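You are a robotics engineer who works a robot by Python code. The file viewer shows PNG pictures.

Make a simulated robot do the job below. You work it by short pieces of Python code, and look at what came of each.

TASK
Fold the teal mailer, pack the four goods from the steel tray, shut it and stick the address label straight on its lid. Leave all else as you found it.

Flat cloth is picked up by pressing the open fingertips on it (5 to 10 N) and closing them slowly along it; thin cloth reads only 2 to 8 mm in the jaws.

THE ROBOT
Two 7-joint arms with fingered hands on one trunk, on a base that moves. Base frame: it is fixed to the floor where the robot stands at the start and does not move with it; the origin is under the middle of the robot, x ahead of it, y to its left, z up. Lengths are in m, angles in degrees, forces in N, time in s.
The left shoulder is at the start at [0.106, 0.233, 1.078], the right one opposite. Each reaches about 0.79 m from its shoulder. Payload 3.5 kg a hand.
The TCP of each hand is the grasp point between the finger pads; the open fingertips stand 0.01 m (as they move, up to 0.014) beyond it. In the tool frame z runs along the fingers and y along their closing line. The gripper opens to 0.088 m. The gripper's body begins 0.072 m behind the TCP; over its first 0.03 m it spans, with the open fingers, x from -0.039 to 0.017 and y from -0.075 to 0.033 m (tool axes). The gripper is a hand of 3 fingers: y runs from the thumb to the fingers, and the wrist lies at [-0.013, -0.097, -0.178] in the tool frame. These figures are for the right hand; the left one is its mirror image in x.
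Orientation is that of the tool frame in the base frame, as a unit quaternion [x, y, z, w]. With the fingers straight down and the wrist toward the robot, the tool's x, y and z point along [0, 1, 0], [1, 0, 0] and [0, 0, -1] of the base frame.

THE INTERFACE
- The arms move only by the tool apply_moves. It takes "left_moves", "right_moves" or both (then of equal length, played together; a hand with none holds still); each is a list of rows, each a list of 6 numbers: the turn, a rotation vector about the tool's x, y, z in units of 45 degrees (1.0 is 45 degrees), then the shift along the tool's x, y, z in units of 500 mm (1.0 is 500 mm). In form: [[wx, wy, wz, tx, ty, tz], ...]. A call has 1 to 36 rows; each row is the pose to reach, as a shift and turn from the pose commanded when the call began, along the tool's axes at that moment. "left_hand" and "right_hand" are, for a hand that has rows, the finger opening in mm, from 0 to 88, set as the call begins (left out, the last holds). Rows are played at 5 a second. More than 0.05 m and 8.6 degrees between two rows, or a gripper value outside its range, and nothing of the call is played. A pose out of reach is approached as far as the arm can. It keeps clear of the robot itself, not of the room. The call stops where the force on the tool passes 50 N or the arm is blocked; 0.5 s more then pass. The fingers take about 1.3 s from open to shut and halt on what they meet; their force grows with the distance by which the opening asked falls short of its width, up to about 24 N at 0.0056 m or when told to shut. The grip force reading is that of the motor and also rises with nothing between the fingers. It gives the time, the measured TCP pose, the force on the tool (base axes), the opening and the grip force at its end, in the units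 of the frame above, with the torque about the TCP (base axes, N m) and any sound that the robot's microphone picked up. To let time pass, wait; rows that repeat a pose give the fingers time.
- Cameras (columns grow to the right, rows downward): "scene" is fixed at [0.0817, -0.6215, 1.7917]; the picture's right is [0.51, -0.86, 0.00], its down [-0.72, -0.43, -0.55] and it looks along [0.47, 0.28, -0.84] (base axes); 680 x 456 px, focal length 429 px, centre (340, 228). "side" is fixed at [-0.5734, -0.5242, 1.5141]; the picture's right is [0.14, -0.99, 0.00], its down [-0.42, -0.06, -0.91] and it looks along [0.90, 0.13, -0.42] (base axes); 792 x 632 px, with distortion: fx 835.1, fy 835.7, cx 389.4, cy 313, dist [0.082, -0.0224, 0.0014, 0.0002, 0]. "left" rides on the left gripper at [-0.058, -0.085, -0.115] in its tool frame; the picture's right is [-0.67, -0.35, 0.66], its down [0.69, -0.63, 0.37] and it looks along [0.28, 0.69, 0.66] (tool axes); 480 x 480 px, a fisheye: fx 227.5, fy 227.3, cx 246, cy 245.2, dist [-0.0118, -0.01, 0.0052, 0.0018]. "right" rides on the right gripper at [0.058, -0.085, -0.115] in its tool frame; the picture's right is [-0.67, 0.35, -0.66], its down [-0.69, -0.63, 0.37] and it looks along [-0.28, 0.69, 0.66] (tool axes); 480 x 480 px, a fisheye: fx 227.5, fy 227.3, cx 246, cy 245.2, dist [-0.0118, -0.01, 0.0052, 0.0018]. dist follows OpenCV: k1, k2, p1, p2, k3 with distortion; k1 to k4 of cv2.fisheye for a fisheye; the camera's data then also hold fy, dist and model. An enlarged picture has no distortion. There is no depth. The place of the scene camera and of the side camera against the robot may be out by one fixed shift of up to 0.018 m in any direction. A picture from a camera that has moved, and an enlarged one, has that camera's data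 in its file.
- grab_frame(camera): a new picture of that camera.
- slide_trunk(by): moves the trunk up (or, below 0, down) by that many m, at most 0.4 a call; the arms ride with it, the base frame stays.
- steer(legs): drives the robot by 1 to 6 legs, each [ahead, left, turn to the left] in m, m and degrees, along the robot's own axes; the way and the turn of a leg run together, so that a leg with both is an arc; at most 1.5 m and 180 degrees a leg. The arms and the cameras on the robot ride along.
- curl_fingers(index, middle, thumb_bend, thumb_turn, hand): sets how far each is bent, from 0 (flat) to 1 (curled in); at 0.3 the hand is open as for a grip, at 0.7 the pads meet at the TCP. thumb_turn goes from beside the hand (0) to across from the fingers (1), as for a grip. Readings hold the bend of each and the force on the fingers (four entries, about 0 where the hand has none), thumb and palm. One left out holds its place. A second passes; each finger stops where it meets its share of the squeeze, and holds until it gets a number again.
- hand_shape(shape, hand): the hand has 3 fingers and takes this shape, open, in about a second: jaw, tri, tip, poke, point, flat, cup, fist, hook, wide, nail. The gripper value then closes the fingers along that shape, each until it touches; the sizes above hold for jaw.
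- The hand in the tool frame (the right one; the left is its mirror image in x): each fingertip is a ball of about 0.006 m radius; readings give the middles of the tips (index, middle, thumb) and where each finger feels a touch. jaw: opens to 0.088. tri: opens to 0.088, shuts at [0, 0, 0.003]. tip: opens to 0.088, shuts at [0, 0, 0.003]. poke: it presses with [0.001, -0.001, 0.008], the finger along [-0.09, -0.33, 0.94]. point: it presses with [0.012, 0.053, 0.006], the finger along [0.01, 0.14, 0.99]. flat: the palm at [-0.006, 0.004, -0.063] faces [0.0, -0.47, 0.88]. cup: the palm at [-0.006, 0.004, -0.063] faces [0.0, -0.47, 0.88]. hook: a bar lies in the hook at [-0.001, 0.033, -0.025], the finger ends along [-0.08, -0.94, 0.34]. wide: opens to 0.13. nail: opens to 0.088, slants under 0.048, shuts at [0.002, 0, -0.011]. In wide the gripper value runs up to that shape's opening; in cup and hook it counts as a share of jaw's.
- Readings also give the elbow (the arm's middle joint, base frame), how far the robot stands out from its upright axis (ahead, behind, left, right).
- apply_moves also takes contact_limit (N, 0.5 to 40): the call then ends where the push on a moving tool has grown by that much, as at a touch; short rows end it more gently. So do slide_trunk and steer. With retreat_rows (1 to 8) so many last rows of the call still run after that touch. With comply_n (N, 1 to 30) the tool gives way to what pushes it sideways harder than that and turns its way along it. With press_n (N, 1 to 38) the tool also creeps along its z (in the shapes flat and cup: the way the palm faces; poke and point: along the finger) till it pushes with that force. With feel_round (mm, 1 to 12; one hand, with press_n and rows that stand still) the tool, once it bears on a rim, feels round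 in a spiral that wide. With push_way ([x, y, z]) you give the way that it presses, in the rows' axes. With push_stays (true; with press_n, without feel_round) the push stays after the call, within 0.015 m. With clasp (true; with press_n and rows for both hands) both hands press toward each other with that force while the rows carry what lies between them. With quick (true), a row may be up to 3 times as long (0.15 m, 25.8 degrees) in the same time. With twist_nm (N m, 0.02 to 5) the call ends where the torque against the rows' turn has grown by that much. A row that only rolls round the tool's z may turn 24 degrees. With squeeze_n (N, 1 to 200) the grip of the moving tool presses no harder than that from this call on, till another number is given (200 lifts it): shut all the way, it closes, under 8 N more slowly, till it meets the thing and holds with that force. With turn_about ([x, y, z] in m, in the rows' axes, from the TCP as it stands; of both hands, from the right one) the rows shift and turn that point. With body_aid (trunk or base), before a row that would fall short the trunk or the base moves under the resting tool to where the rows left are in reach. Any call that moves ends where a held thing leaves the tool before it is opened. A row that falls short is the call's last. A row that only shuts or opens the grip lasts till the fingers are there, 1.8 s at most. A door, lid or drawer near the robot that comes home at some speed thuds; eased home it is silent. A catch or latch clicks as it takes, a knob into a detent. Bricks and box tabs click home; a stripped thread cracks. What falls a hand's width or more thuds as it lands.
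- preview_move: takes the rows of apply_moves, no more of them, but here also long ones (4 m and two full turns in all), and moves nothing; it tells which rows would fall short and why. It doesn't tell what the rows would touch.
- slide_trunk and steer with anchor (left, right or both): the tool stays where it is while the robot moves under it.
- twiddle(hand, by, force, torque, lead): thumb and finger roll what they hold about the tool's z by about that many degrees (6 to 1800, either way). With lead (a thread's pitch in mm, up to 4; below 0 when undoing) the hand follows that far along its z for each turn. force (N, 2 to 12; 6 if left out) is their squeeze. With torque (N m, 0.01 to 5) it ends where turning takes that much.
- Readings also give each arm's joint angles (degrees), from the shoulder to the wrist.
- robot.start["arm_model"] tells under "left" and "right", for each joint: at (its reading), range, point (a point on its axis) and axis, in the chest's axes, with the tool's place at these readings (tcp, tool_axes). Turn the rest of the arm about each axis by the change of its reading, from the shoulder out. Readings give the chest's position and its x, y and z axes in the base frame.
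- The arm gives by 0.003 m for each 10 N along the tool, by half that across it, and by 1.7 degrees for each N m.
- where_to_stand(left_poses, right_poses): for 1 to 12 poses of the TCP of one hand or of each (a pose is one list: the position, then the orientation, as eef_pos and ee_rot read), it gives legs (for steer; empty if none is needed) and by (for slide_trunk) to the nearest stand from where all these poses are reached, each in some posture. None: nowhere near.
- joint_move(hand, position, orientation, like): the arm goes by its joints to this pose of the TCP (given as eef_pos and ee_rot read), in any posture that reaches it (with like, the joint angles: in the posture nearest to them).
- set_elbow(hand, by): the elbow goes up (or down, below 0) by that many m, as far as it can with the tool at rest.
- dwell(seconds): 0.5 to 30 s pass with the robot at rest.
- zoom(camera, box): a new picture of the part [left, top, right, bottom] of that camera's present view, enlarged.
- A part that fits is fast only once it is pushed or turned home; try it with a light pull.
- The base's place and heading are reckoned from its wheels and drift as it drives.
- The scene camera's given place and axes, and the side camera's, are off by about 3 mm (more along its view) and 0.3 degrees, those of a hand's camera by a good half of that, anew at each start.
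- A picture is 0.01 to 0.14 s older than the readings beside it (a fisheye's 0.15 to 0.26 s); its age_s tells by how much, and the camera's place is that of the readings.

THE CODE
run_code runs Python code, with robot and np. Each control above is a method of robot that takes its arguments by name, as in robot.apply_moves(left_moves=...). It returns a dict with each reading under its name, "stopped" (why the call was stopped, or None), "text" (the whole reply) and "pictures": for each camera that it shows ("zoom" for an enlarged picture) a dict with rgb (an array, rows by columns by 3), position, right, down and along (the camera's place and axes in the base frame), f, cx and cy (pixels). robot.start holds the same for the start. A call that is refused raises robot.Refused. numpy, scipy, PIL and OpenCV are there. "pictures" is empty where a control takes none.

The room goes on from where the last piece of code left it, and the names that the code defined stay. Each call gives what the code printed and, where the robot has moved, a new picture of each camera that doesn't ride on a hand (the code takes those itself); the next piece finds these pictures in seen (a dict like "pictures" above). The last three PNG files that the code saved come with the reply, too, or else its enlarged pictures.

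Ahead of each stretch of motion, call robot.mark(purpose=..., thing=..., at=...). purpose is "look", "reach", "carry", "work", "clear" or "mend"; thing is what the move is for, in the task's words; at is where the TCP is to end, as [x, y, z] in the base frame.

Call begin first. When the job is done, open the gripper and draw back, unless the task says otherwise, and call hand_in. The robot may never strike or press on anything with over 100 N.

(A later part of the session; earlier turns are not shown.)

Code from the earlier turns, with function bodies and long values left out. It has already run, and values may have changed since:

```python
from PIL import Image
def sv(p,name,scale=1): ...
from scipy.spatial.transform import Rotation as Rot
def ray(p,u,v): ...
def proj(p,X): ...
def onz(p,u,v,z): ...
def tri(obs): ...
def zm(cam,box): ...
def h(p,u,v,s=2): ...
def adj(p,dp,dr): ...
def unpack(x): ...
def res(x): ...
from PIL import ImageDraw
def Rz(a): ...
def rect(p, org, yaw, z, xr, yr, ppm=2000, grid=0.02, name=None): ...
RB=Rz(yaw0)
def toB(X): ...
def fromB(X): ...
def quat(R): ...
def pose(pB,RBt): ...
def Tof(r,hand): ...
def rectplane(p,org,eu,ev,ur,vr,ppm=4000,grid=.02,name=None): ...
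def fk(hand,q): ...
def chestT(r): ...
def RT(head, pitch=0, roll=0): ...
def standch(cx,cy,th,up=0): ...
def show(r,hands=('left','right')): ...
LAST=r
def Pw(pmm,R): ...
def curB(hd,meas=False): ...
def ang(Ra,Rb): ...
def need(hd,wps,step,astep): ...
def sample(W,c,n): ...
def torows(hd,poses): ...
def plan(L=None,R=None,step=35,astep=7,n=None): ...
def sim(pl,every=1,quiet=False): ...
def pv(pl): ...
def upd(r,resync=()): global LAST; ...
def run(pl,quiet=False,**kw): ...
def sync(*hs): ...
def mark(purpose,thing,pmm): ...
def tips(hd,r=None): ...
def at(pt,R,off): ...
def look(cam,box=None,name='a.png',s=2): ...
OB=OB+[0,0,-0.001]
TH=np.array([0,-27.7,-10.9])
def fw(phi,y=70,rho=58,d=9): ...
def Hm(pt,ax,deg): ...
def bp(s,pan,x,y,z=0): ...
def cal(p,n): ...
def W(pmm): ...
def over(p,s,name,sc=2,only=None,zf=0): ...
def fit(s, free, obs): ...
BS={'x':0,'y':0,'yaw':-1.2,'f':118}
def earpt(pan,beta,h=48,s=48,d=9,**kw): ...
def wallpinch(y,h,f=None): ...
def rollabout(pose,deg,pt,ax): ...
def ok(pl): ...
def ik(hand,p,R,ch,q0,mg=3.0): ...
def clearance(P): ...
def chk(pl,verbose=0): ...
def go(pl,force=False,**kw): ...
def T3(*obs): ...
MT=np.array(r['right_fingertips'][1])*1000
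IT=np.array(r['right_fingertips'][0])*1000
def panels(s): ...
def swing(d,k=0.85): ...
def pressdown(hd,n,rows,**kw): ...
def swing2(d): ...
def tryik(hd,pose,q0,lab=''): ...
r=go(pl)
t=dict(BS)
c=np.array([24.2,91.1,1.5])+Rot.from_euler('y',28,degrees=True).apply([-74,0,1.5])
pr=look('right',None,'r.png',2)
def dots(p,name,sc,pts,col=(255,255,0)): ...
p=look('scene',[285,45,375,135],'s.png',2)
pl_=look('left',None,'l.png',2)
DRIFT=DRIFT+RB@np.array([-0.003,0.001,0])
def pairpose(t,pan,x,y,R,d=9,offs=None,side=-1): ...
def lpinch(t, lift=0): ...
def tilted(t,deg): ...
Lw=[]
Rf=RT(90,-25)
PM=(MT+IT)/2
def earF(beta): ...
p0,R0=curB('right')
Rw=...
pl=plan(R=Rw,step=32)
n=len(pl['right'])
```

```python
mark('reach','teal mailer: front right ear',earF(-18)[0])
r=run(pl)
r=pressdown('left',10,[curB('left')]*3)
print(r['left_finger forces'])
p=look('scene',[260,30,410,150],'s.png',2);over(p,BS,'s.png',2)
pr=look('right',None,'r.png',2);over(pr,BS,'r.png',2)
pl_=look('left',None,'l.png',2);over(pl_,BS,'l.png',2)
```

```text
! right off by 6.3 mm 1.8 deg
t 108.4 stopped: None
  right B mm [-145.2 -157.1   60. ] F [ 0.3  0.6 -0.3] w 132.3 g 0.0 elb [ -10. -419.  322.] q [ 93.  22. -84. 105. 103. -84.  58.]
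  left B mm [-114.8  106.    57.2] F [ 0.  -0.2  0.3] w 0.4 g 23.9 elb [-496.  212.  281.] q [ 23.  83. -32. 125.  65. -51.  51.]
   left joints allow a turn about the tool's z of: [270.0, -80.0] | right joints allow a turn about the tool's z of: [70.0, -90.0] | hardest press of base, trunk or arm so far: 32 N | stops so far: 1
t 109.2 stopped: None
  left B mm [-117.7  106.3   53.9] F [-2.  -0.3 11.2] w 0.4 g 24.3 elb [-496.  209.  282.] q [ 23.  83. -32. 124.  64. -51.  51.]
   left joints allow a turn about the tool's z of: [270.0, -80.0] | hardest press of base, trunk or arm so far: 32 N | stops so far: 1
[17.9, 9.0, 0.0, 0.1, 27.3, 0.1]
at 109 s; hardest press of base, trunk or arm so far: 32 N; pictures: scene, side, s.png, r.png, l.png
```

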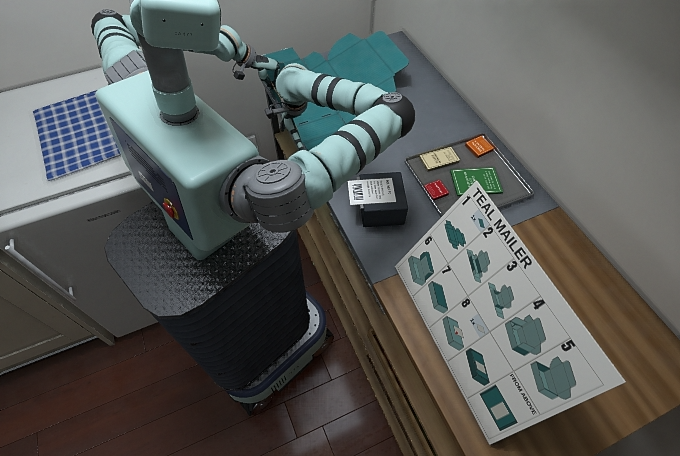

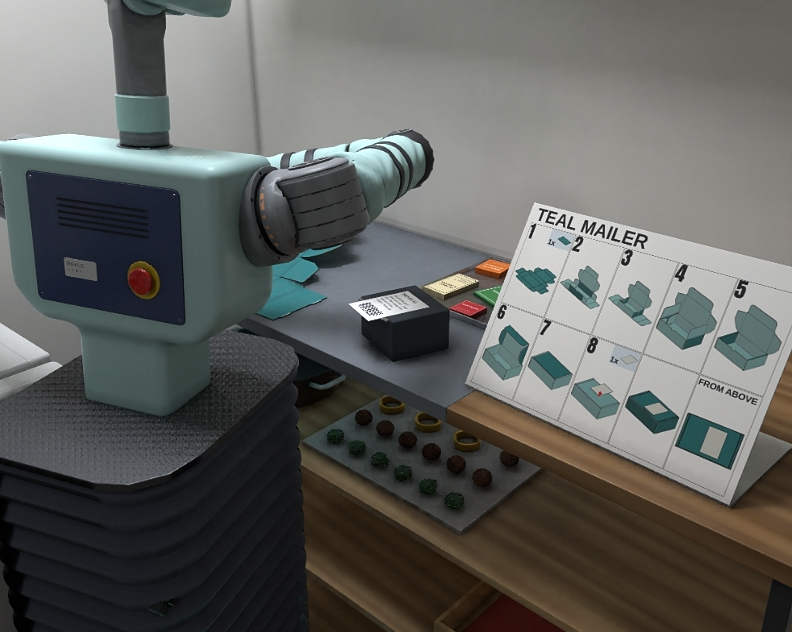

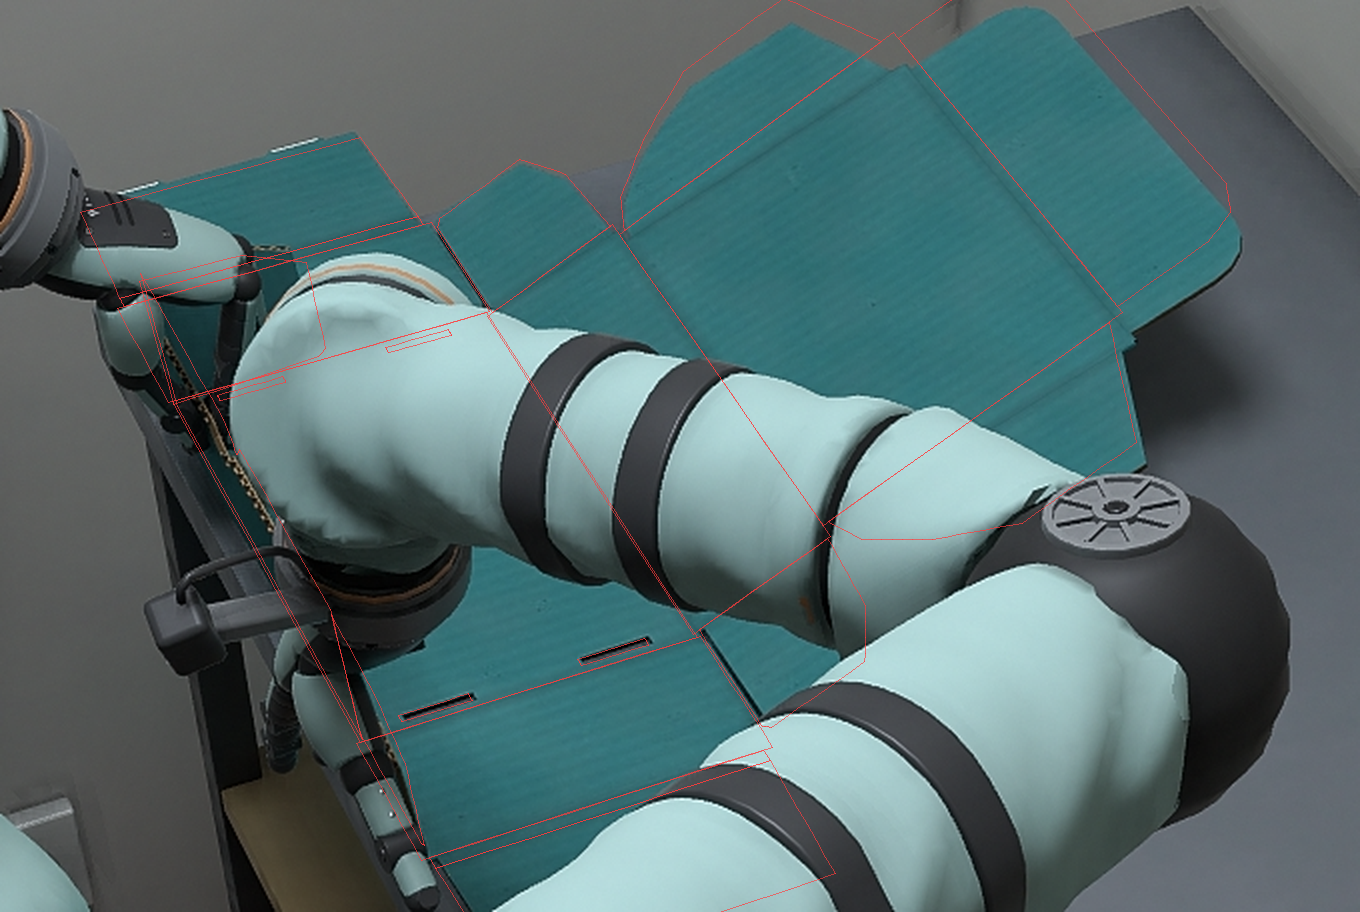

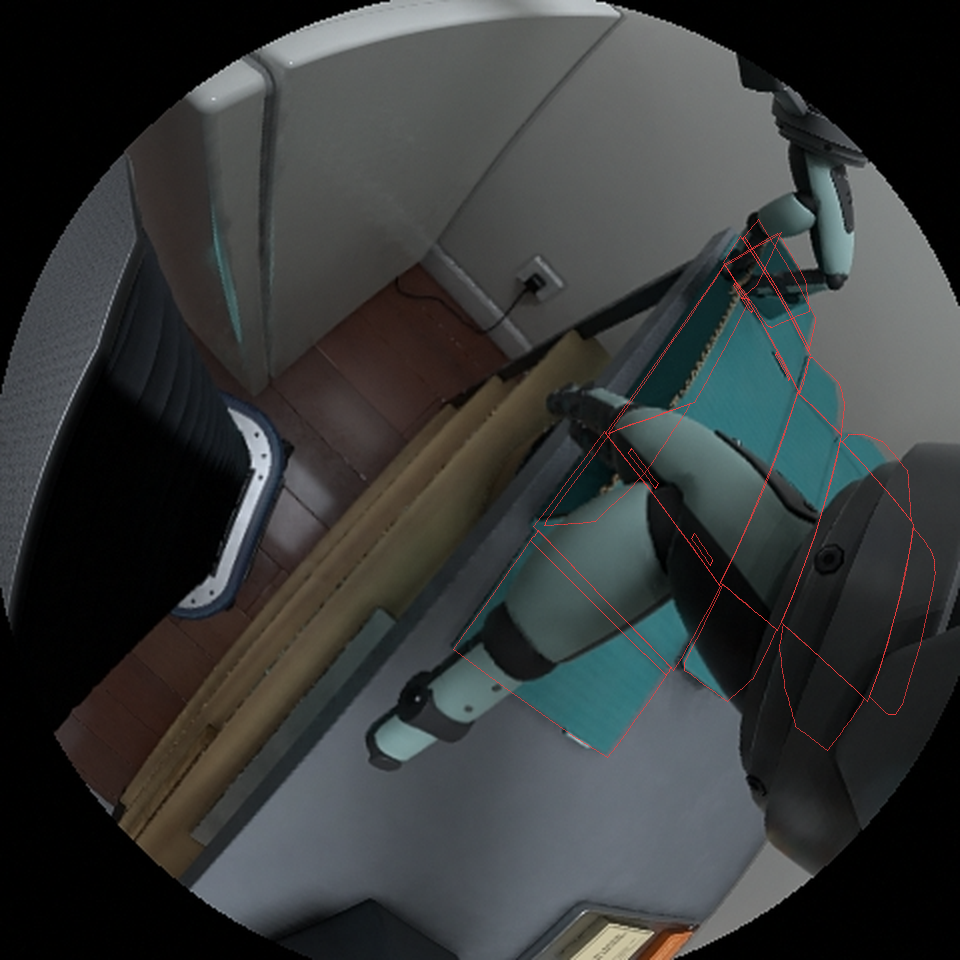

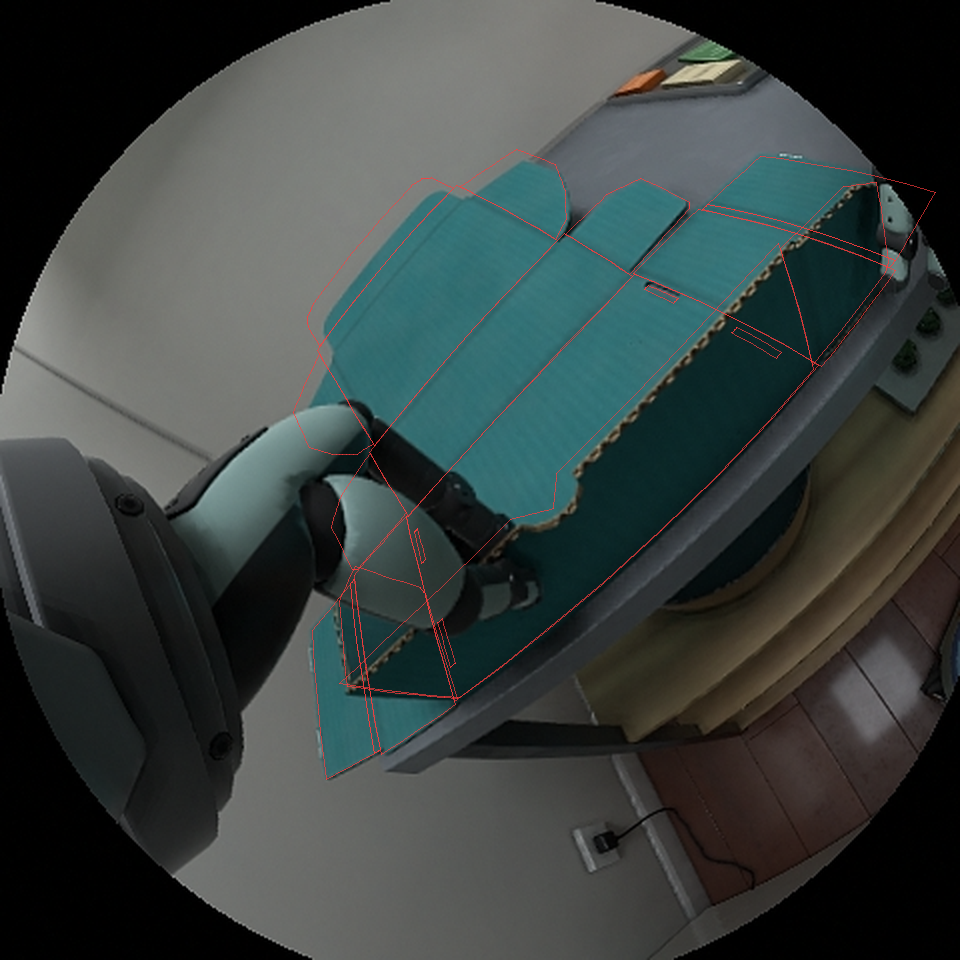

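```python
BS.update(x=-35.5,f=81.5,b=24,lid=-4)
show(LAST,('right',));print(curB('right')[0].round(1),tips('right').round(1))
pl={'right':[earF(b_) for b_ in list(np.arange(-3,160,14.5))+[160]]}
for q_ in pl['right']: print((q_[0]+q_[1]@MT).round(),(q_[0]+q_[1]@IT).round())
mark('work','teal mailer: fold the front right ear',pl['right'][-1][0])
r=go(pl);show(r,('left',));print(r['right_finger forces'],r['left_finger forces'])
BS['efR']=160
p=look('scene',[260,30,410,150],'s.png',2);over(p,BS,'s.png',2)
pr=look('right',None,'r.png',2);over(pr,BS,'r.png',2)
pl_=look('left',None,'l.png',2);over(pl_,BS,'l.png',2)
```

```text
t 109.2 stopped: None
  right B mm [-145.5 -157.5   61.4] F [ 0.3 -0.8  0.2] w 132.3 g 0.1 elb [ -10. -419.  322.] q [ 93.  22. -84. 105. 103. -84.  58.]
   left joints allow a turn about the tool's z of: [270.0, -80.0] | hardest press of base, trunk or arm so far: 32 N | stops so far: 1
[-144.1 -158.1   66.1] [[-156.1  -75.7   44. ]
 [-136.   -71.1   36. ]
 [-148.2 -214.2   96.6]]
[-126.  -77.   42.] [-146.  -83.   50.]
[-114.  -81.   44.] [-134.  -86.   52.]
[-102.  -81.   46.] [-121.  -86.   54.]
[-89. -77.  48.] [-108.  -83.   56.]
[-77. -70.  50.] [-96. -76.  57.]
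[-67. -59.  51.] [-87. -65.  59.]
[-61. -46.  52.] [-81. -52.  60.]
[-59. -32.  52.] [-79. -37.  60.]
[-60. -19.  52.] [-80. -25.  60.]
[-63. -10.  52.] [-83. -15.  59.]
[-68.  -0.  51.] [-88.  -6.  59.]
[-75.   8.  50.] [-95.   2.  58.]
[-77.  10.  50.] [-97.   4.  57.]
right n 13 err 0.0 margin 35 (2, 12) maxstep 4 end q [ 93.  12. -80.  78. 108. -84.  39.] elb [ -34. -372.  314.] {}
  ! right off by 6.6 mm 1.7 deg
t 112.3 stopped: None
  right B mm [-84.1 -76.   67. ] F [3.6 1.4 2. ] w 135.4 g 1.9 elb [ -35. -368.  311.] q [ 94.  11. -80.  76. 109. -86.  40.]
   right joints allow a turn about the tool's z of: [60.0, -60.0] | hardest press of base, trunk or arm so far: 32 N | stops so far: 1
t 112.3 stopped: None
  left B mm [-116.7  105.4   52. ] F [-3.4  0.5  9.2] w 0.4 g 24.3 elb [-497.  210.  276.] q [ 22.  83. -32. 124.  63. -50.  51.]
   right joints allow a turn about the tool's z of: [60.0, -60.0] | hardest press of base, trunk or arm so far: 32 N | stops so far: 1
[4.2, 0.0, 0.1, 0.1, 0.0, 0.1] [20.8, 8.9, 0.0, 0.0, 29.7, 0.0]
at 112 s; hardest press of base, trunk or arm so far: 32 N; pictures: scene, side, s.png, r.png, l.png
```

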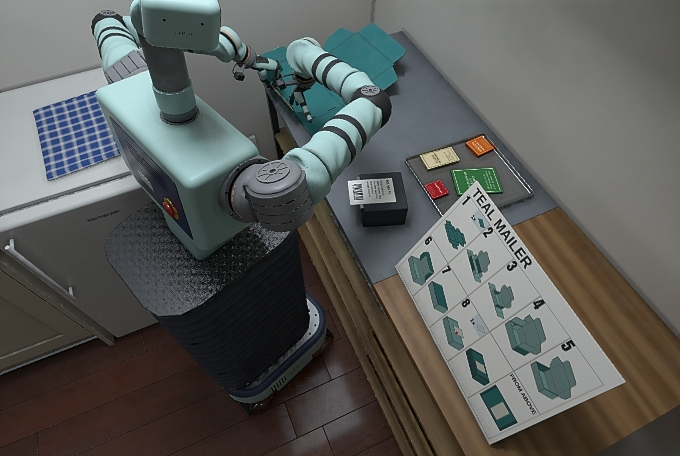

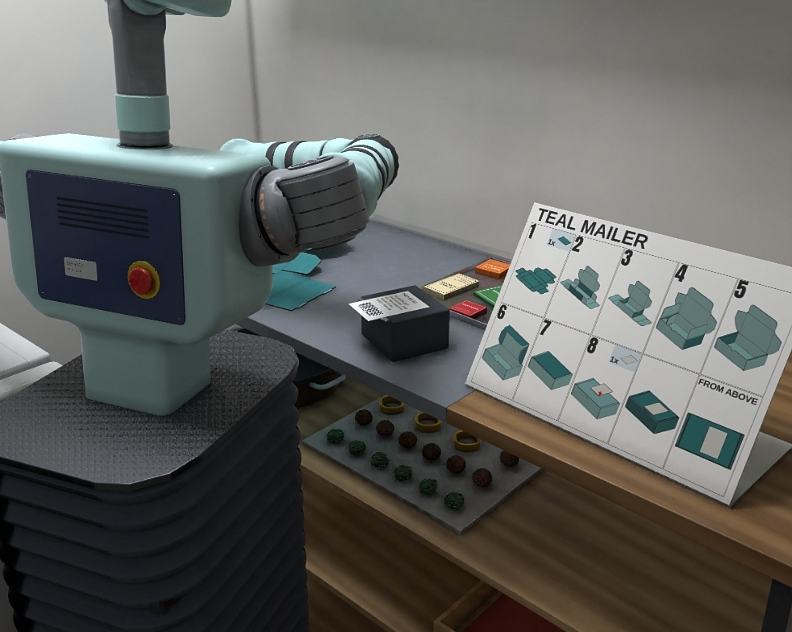

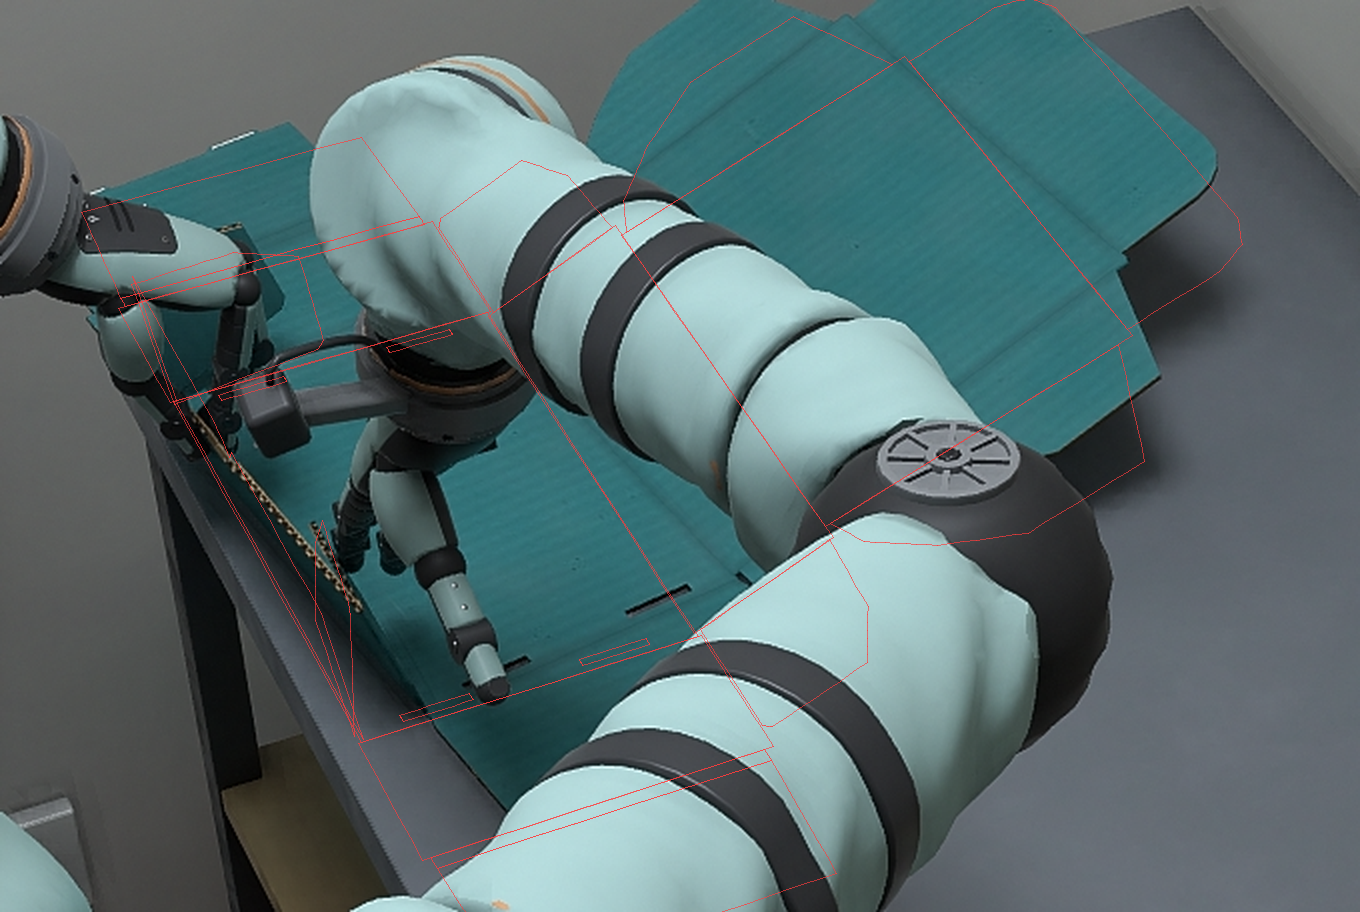

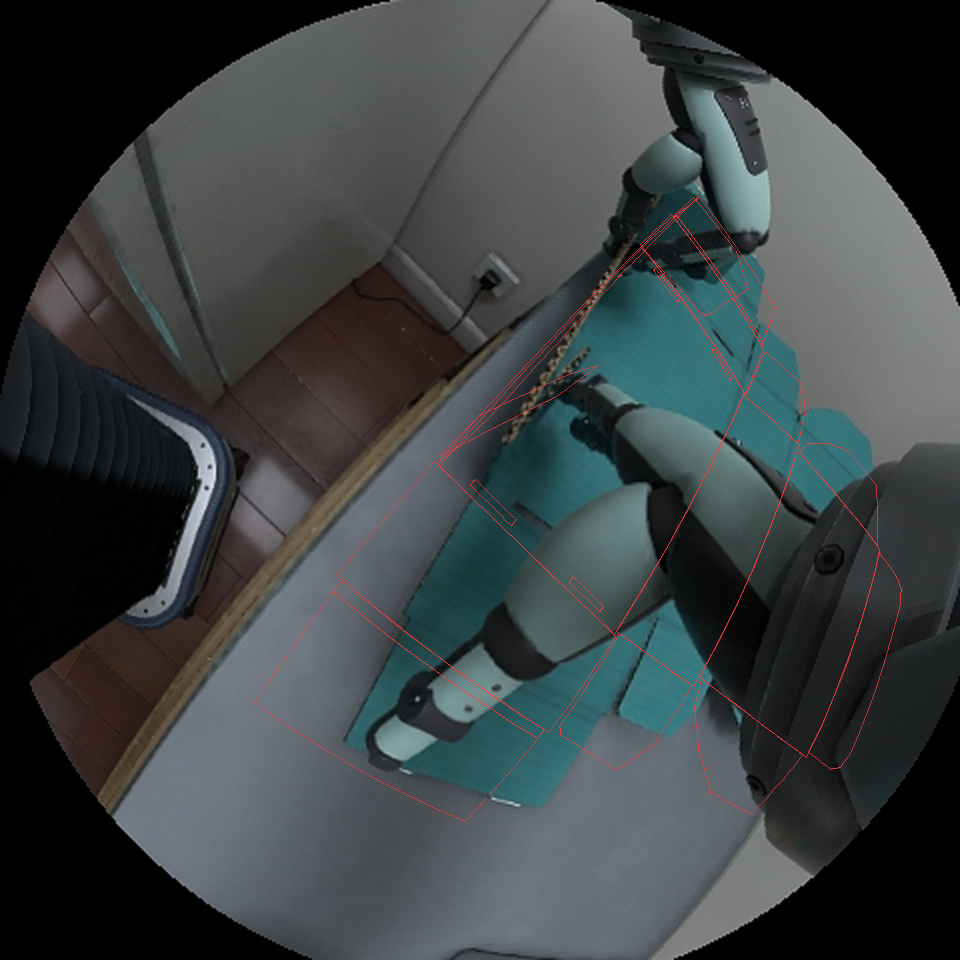

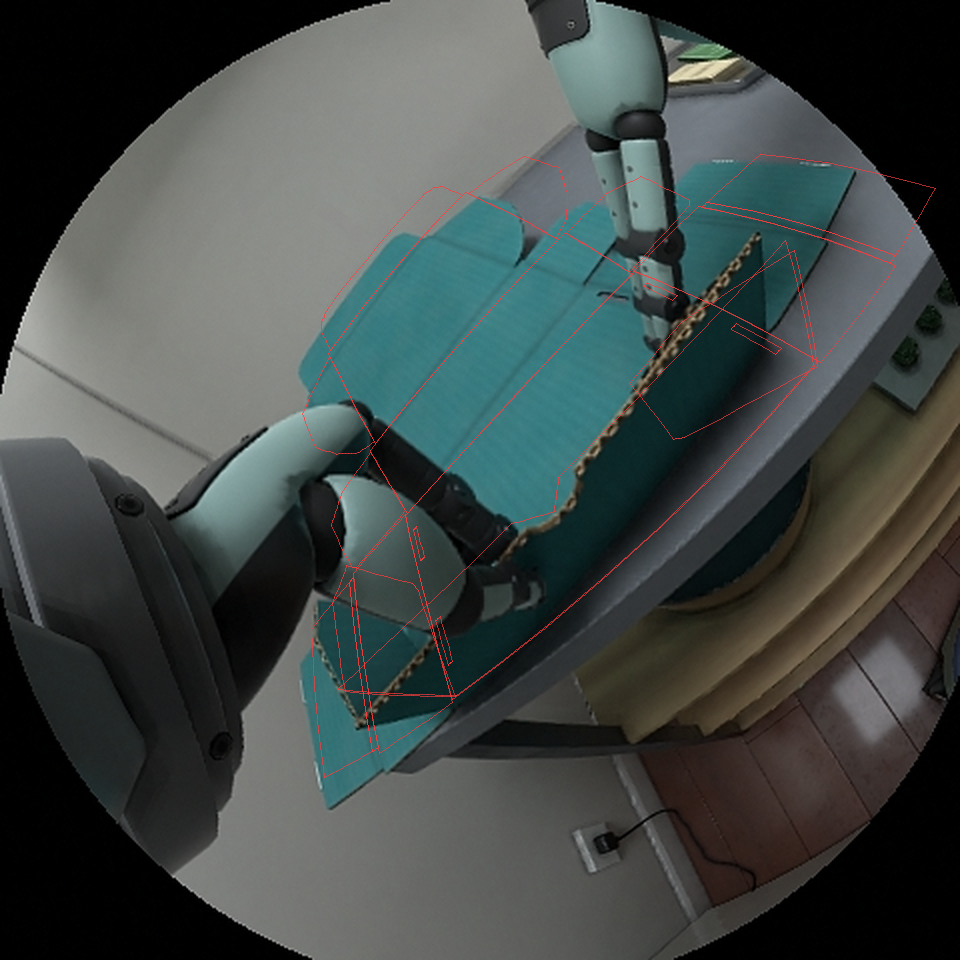

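```python
obs=[(p,2,'base',24,-109.5,0,627,612),(p,2,'base',54,-109.5,0,690,590),(p,2,'iL',68.5,260,0,289,123),(p,2,'lid',288.5,-105.5,0,1127,260),
(pr,2,'iR',-69,-260,0,344,740),(pr,2,'iR',68.5,-260,0,545,808),(p,2,'f',-144.5,-113,-1.5,358,610),(pl_,2,'f',-144.5,-113,-1.5,758,235),(pl_,2,'f',-144.5,113,-1.5,360,728),
(p,2,'efR',-126,-184,-1.5,314,522),(pr,2,'efR',-126,-184,-1.5,587,352),(pr,2,'ebR',77,-182,0,619,714),(pl_,2,'iL',-69,260,0,329,807)]
BS.update(yaw=9)
fit(BS,['x','y','yaw','f','efR','b','lid'],obs)
over(p,BS,'s.png',2);over(pr,BS,'r.png',2);over(pl_,BS,'l.png',2)
print(tips('right').round(1),LAST['right_touch'])
```

```text
{'x': -23.5, 'y': 94.0, 'yaw': 8.3, 'f': 69.8, 'efR': 172.5, 'b': 23.6, 'lid': -7.2} res [1.5 1.9 2.3 0.5 5.  3.6 0.9 2.3 3.1 3.  3.2 2.2 2. ]
[[ -93.     9.3   51. ]
 [ -73.8   12.6   42.1]
 [ -87.2 -132.6  102.1]] [[0.0139, 0.0884, -0.0237], None, None]
at 112 s; hardest press of base, trunk or arm so far: 32 N; pictures: s.png, r.png, l.png
```

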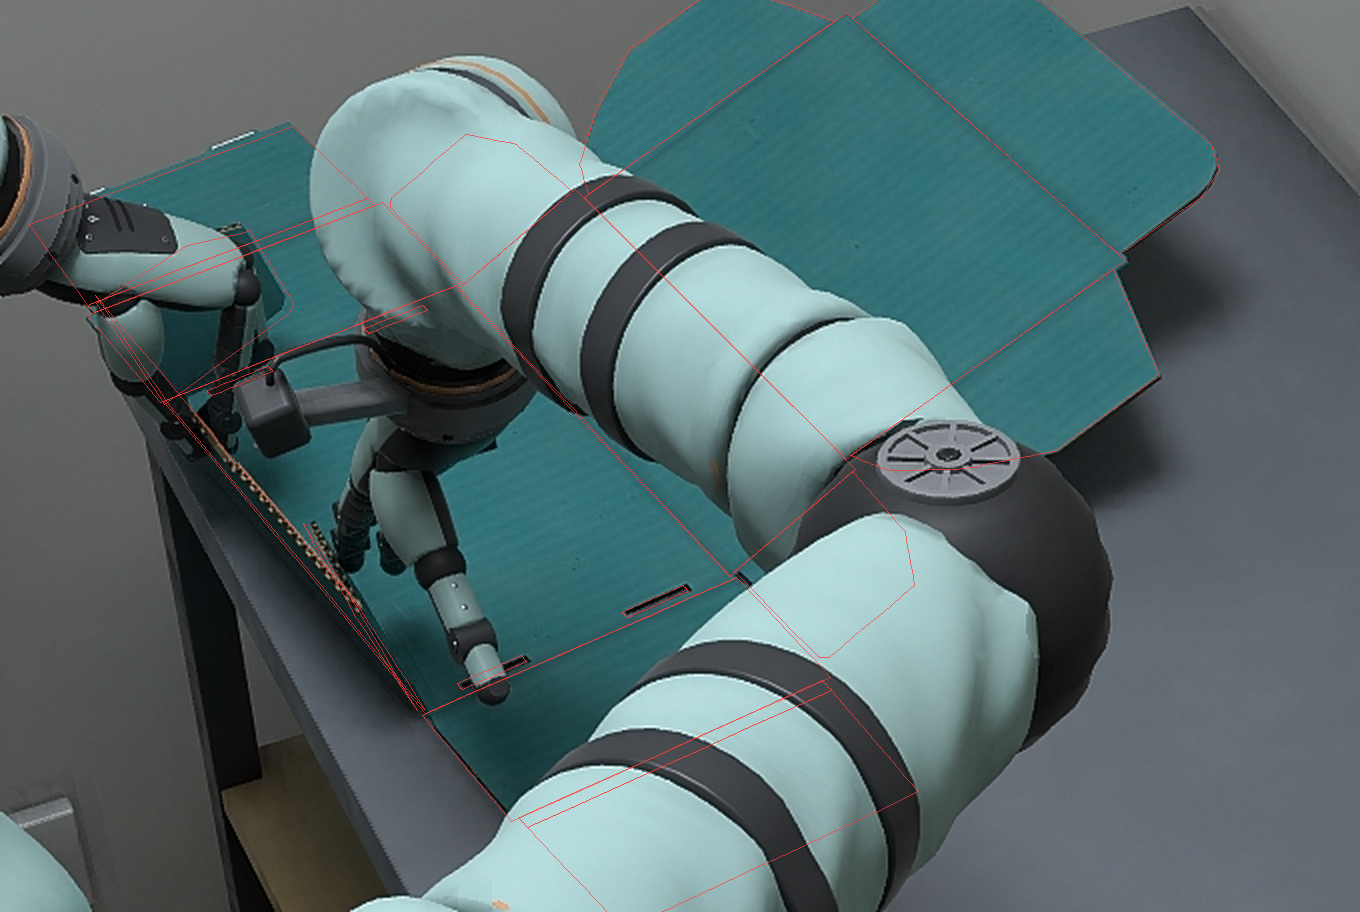

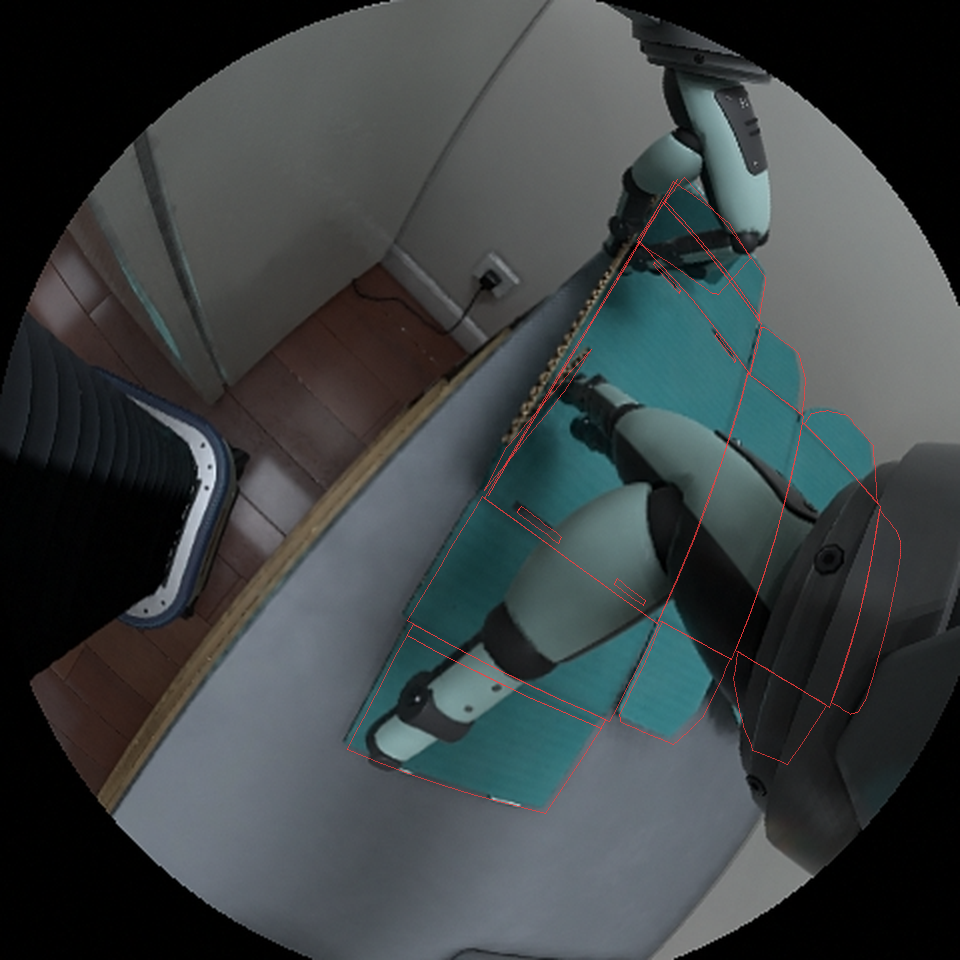

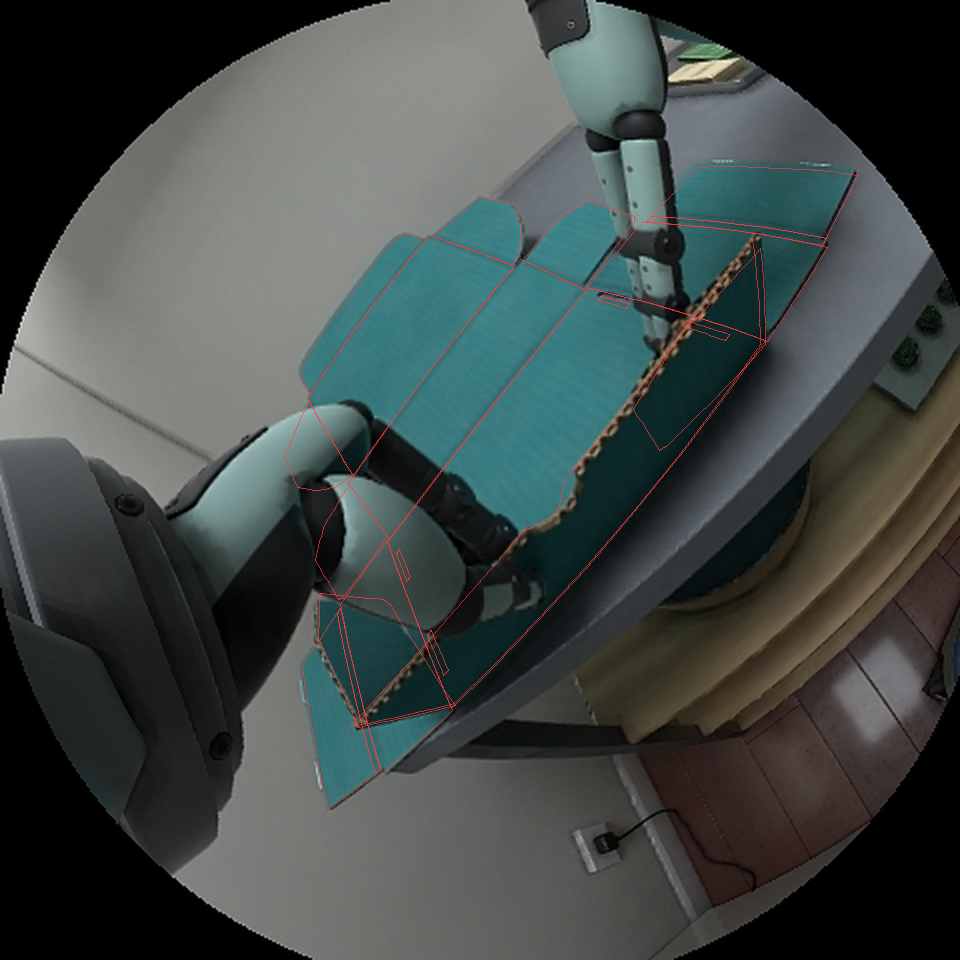

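```python
YP=24.7
def lpinch(t,lift=0,extra=0):
    p=bp(t,'f',-74.5-55,YP,-1.5);return p+[0,0,lift],RT(t['yaw'],90-t['f']-t.get('pitch',0)-extra)
p0,R0=curB('right')
Rw=[(p0+[14,-3,8],R0),(p0+[32,-8,40],R0),(np.array([10,-115,125.]),RT(88,-5,-8))]
pl=plan(R=Rw,step=25);n=len(pl['right'])
T=dict(BS);T.update(x=-32,y=72,yaw=5,f=92)
l0=curB('left');lt=lpinch(T,3.5,7)
Lp=plan(L=[(l0[0]+[3,-2,7],RT(4,2)),(lt[0]+[0,0,2],lt[1]),lt],n=n-1)['left']
pl['left']=[l0]+Lp
print(n,lt[0])
mark('reach','teal mailer: back right ear',Rw[-1][0])
r=go(pl);sync('right','left')
r=pressdown('left',18,[curB('left')]*4)
r=robot.hand_shape(shape='nail',hand='right');upd(r,('right',));show(r)
BS.update(T);BS['efR']=95
p=look('scene',[260,30,410,150],'s.png',2);over(p,BS,'s.png',2)
pr=look('right',None,'r.png',2);over(pr,BS,'r.png',2)
pl_=look('left',None,'l.png',2);over(pl_,BS,'l.png',2)
```

```text
6 [-106.4571   90.2802   59.9665]
right n 6 err 0.0 margin 37 (2, 0) maxstep 7 end q [ 85.  33. -69.  95.  91. -72.  30.] elb [   4. -483.  307.] {}
left n 6 err 0.0 margin 20 (4, 1) maxstep 6 end q [ 40.  76. -40. 119.  82. -77.  60.] elb [-438.  213.  268.] {}
  ! right off by 7.8 mm 1.8 deg
  ! left off by 7.6 mm 0.4 deg
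t 114.7 stopped: None
  right B mm [  10.4 -112.8  117.5] F [ 0.  -0.4 -0.6] w 132.3 g 0.1 elb [  10. -477.  307.] q [ 86.  32. -71.  94.  92. -73.  31.]
  left B mm [-103.6   89.2   53. ] F [0.9 0.1 0.4] w 0.4 g 23.7 elb [-439.  210.  269.] q [ 39.  76. -40. 120.  81. -76.  61.]
   left joints allow a turn about the tool's z of: [120.0, -70.0] | right joints allow a turn about the tool's z of: [110.0, -90.0] | hardest press of base, trunk or arm so far: 32 N | stops so far: 1
t 116.0 stopped: None
  left B mm [-103.7   89.    52.5] F [-0.4  2.2 18.5] w 0.4 g 24.4 elb [-437.  211.  266.] q [ 39.  75. -40. 119.  81. -76.  60.]
   left joints allow a turn about the tool's z of: [120.0, -70.0] | hardest press of base, trunk or arm so far: 32 N | stops so far: 1
t 117.0 stopped: None
  left B mm [-103.5   89.    52.1] F [ 0.   2.4 16.7] w 0.4 g 23.9 elb [-437.  211.  266.] q [ 39.  75. -40. 119.  81. -76.  60.]
  right B mm [   9.7 -115.5  118.7] F [ 0.2  0.3 -0.3] w 83.3 g 0.0 elb [   4. -477.  310.] q [ 86.  32. -71.  94.  92. -73.  31.]
   hardest press of base, trunk or arm so far: 32 N | stops so far: 1
at 117 s; hardest press of base, trunk or arm so far: 32 N; pictures: scene, side, s.png, r.png, l.png
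```

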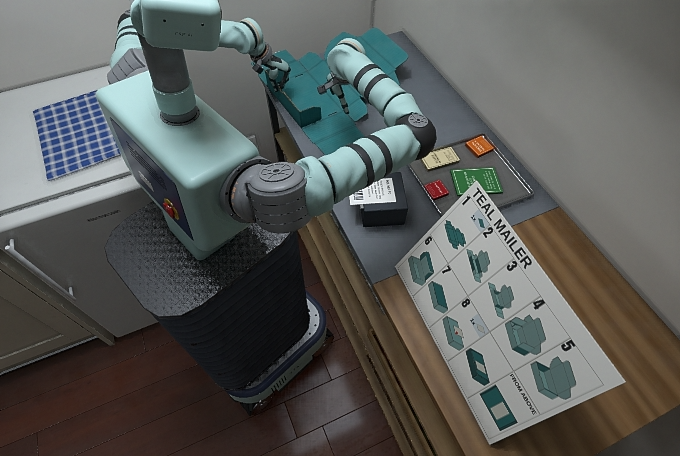

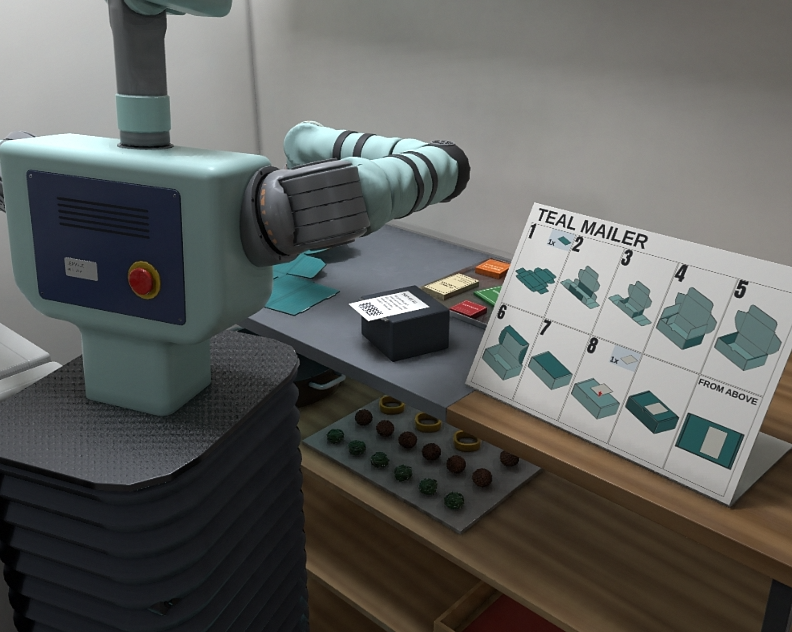

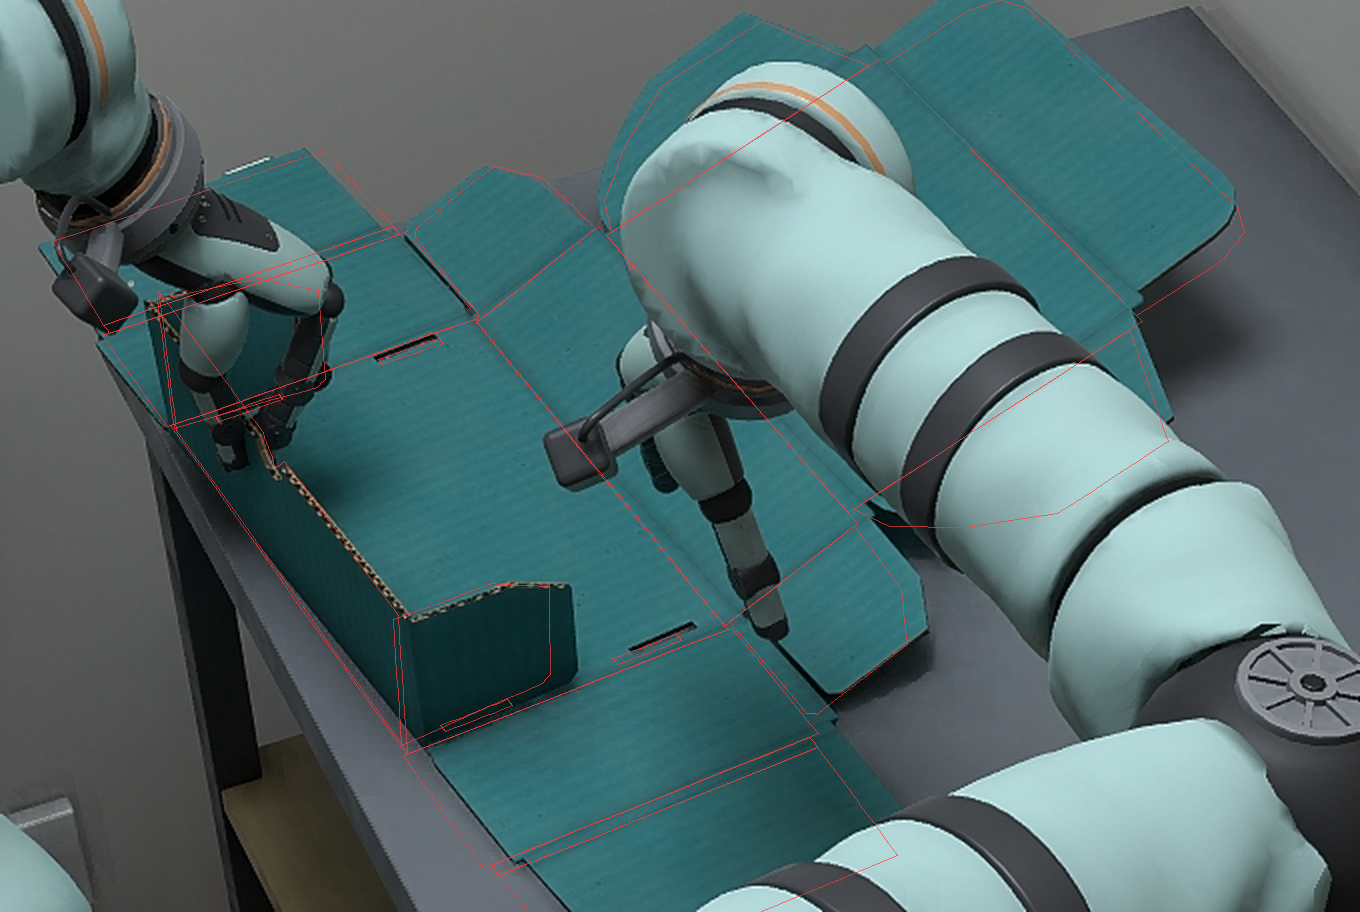

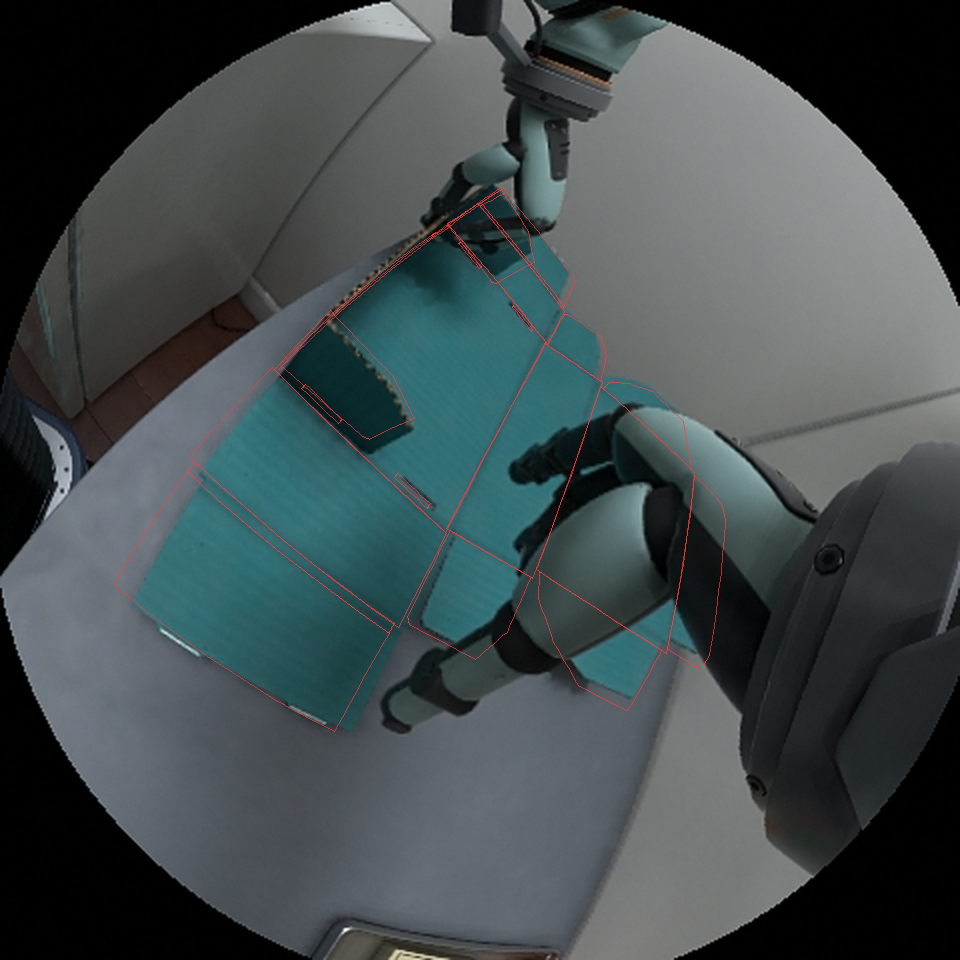

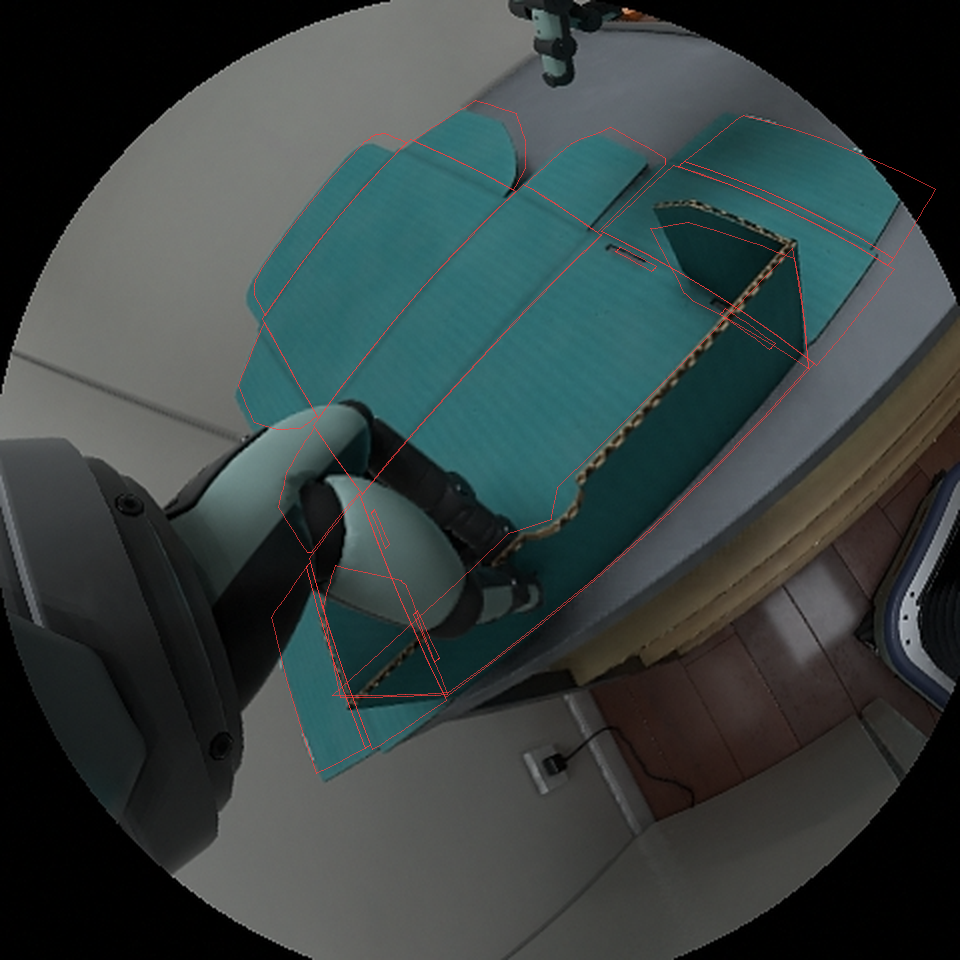

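```python
obs=[(p,2,'base',24,-109.5,0,630,649),(p,2,'base',54,-109.5,0,694,626),(p,2,'base',24,109.5,0,375,357),(p,2,'base',54,109.5,0,436,338),(p,2,'iL',68.5,260,0,304,148),(p,2,'lid',288.5,-105.5,0,1143,299),
(pr,2,'iR',-69,-260,0,137,607),(pr,2,'iR',68.5,-260,0,349,735),(p,2,'f',-144.5,-113,-1.5,410,617),(pl_,2,'f',-144.5,-113,-1.5,795,243),(pl_,2,'f',-144.5,113,-1.5,350,708),
(p,2,'efR',-126,-184,-1.5,571,586),(pr,2,'efR',-126,-184,-1.5,414,427),(pr,2,'ebR',77,-182,0,422,624),(p,2,'ebR',125,-184,0,927,631),(p,2,'ebR',77,-182,0,833,692),(pl_,2,'ebR',77,-182,0,647,165),(pl_,2,'iL',-69,260,0,325,781),(p,2,'ebL',125,184,0,489,165)]
fit(BS,['x','y','yaw','f','efR','b','lid','ebR'],obs)
print(LAST['right_fingertips'],LAST['right_bend'])
def earB(beta,s=55,h=47,d=9,pit=28,th=None):
    u=dict(BS);u['ebR']=beta
    if th is not None:u['b']=th
    return at(bp(u,'ebR',74+h,-(113+s),-d),RT(u['yaw']+82,pit,-10),TH)
for a in [(0,88,47,16),(0,56,47,15),(45,55,47,9),(90,52,47,9),(160,50,47,9)]:
    q_=earB(*a);print((q_[0]+q_[1]@TH).round());tryik('right',q_,LAST['right_joint angles'])
```

```text
{'x': -28.5, 'y': 73.1, 'yaw': 7.4, 'f': 87.4, 'efR': 88.6, 'b': 18.5, 'lid': 0.1, 'ebR': 5.3} res [1.3 0.5 1.6 0.3 2.2 0.1 0.9 4.7 2.3 0.7 3.5 1.  3.5 0.9 0.2 3.2 3.3 2.7 2.7]
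[[0.0002, 0.0496, 0.0021], [-0.0077, -0.0028, -0.0353], [0.0002, -0.0498, 0.001]] [0.3, 0.89, 0.26, 0.98]
[ 120. -110.    3.]
 err 0 0 [  83.   28. -104.   63.   50.   15.   25.] elb [  -4. -465.  275.] wr [ 102. -249.  117.] d 531 {'table': 117, 'disp': 76}
[115. -79.   4.]
 err 0 0 [  85.   22. -106.   56.   51.   16.   28.] elb [ -13. -433.  273.] wr [  97. -218.  118.] d 544 {'table': 118, 'disp': 95}
[ 99. -69.  48.]
 err 0 0 [ 65.  22. -59.  67.  89. -26. -27.] elb [ -31. -470.  196.] wr [  81. -208.  163.] d 523 {'disp': 101}
[ 88. -33.  66.]
 err 0 0 [ 71.  18. -64.  62.  88. -23. -21.] elb [ -30. -439.  218.] wr [  70. -172.  180.] d 532 {'disp': 124}
[90. 19. 39.]
 err 0 0 [ 76.   2. -63.  35. 117. -23. -55.] elb [ -69. -361.  222.] wr [  72. -120.  154.] d 578 {'disp': 129}
at 117 s; hardest press of base, trunk or arm so far: 32 N; pictures: none, as the robot has not moved
```

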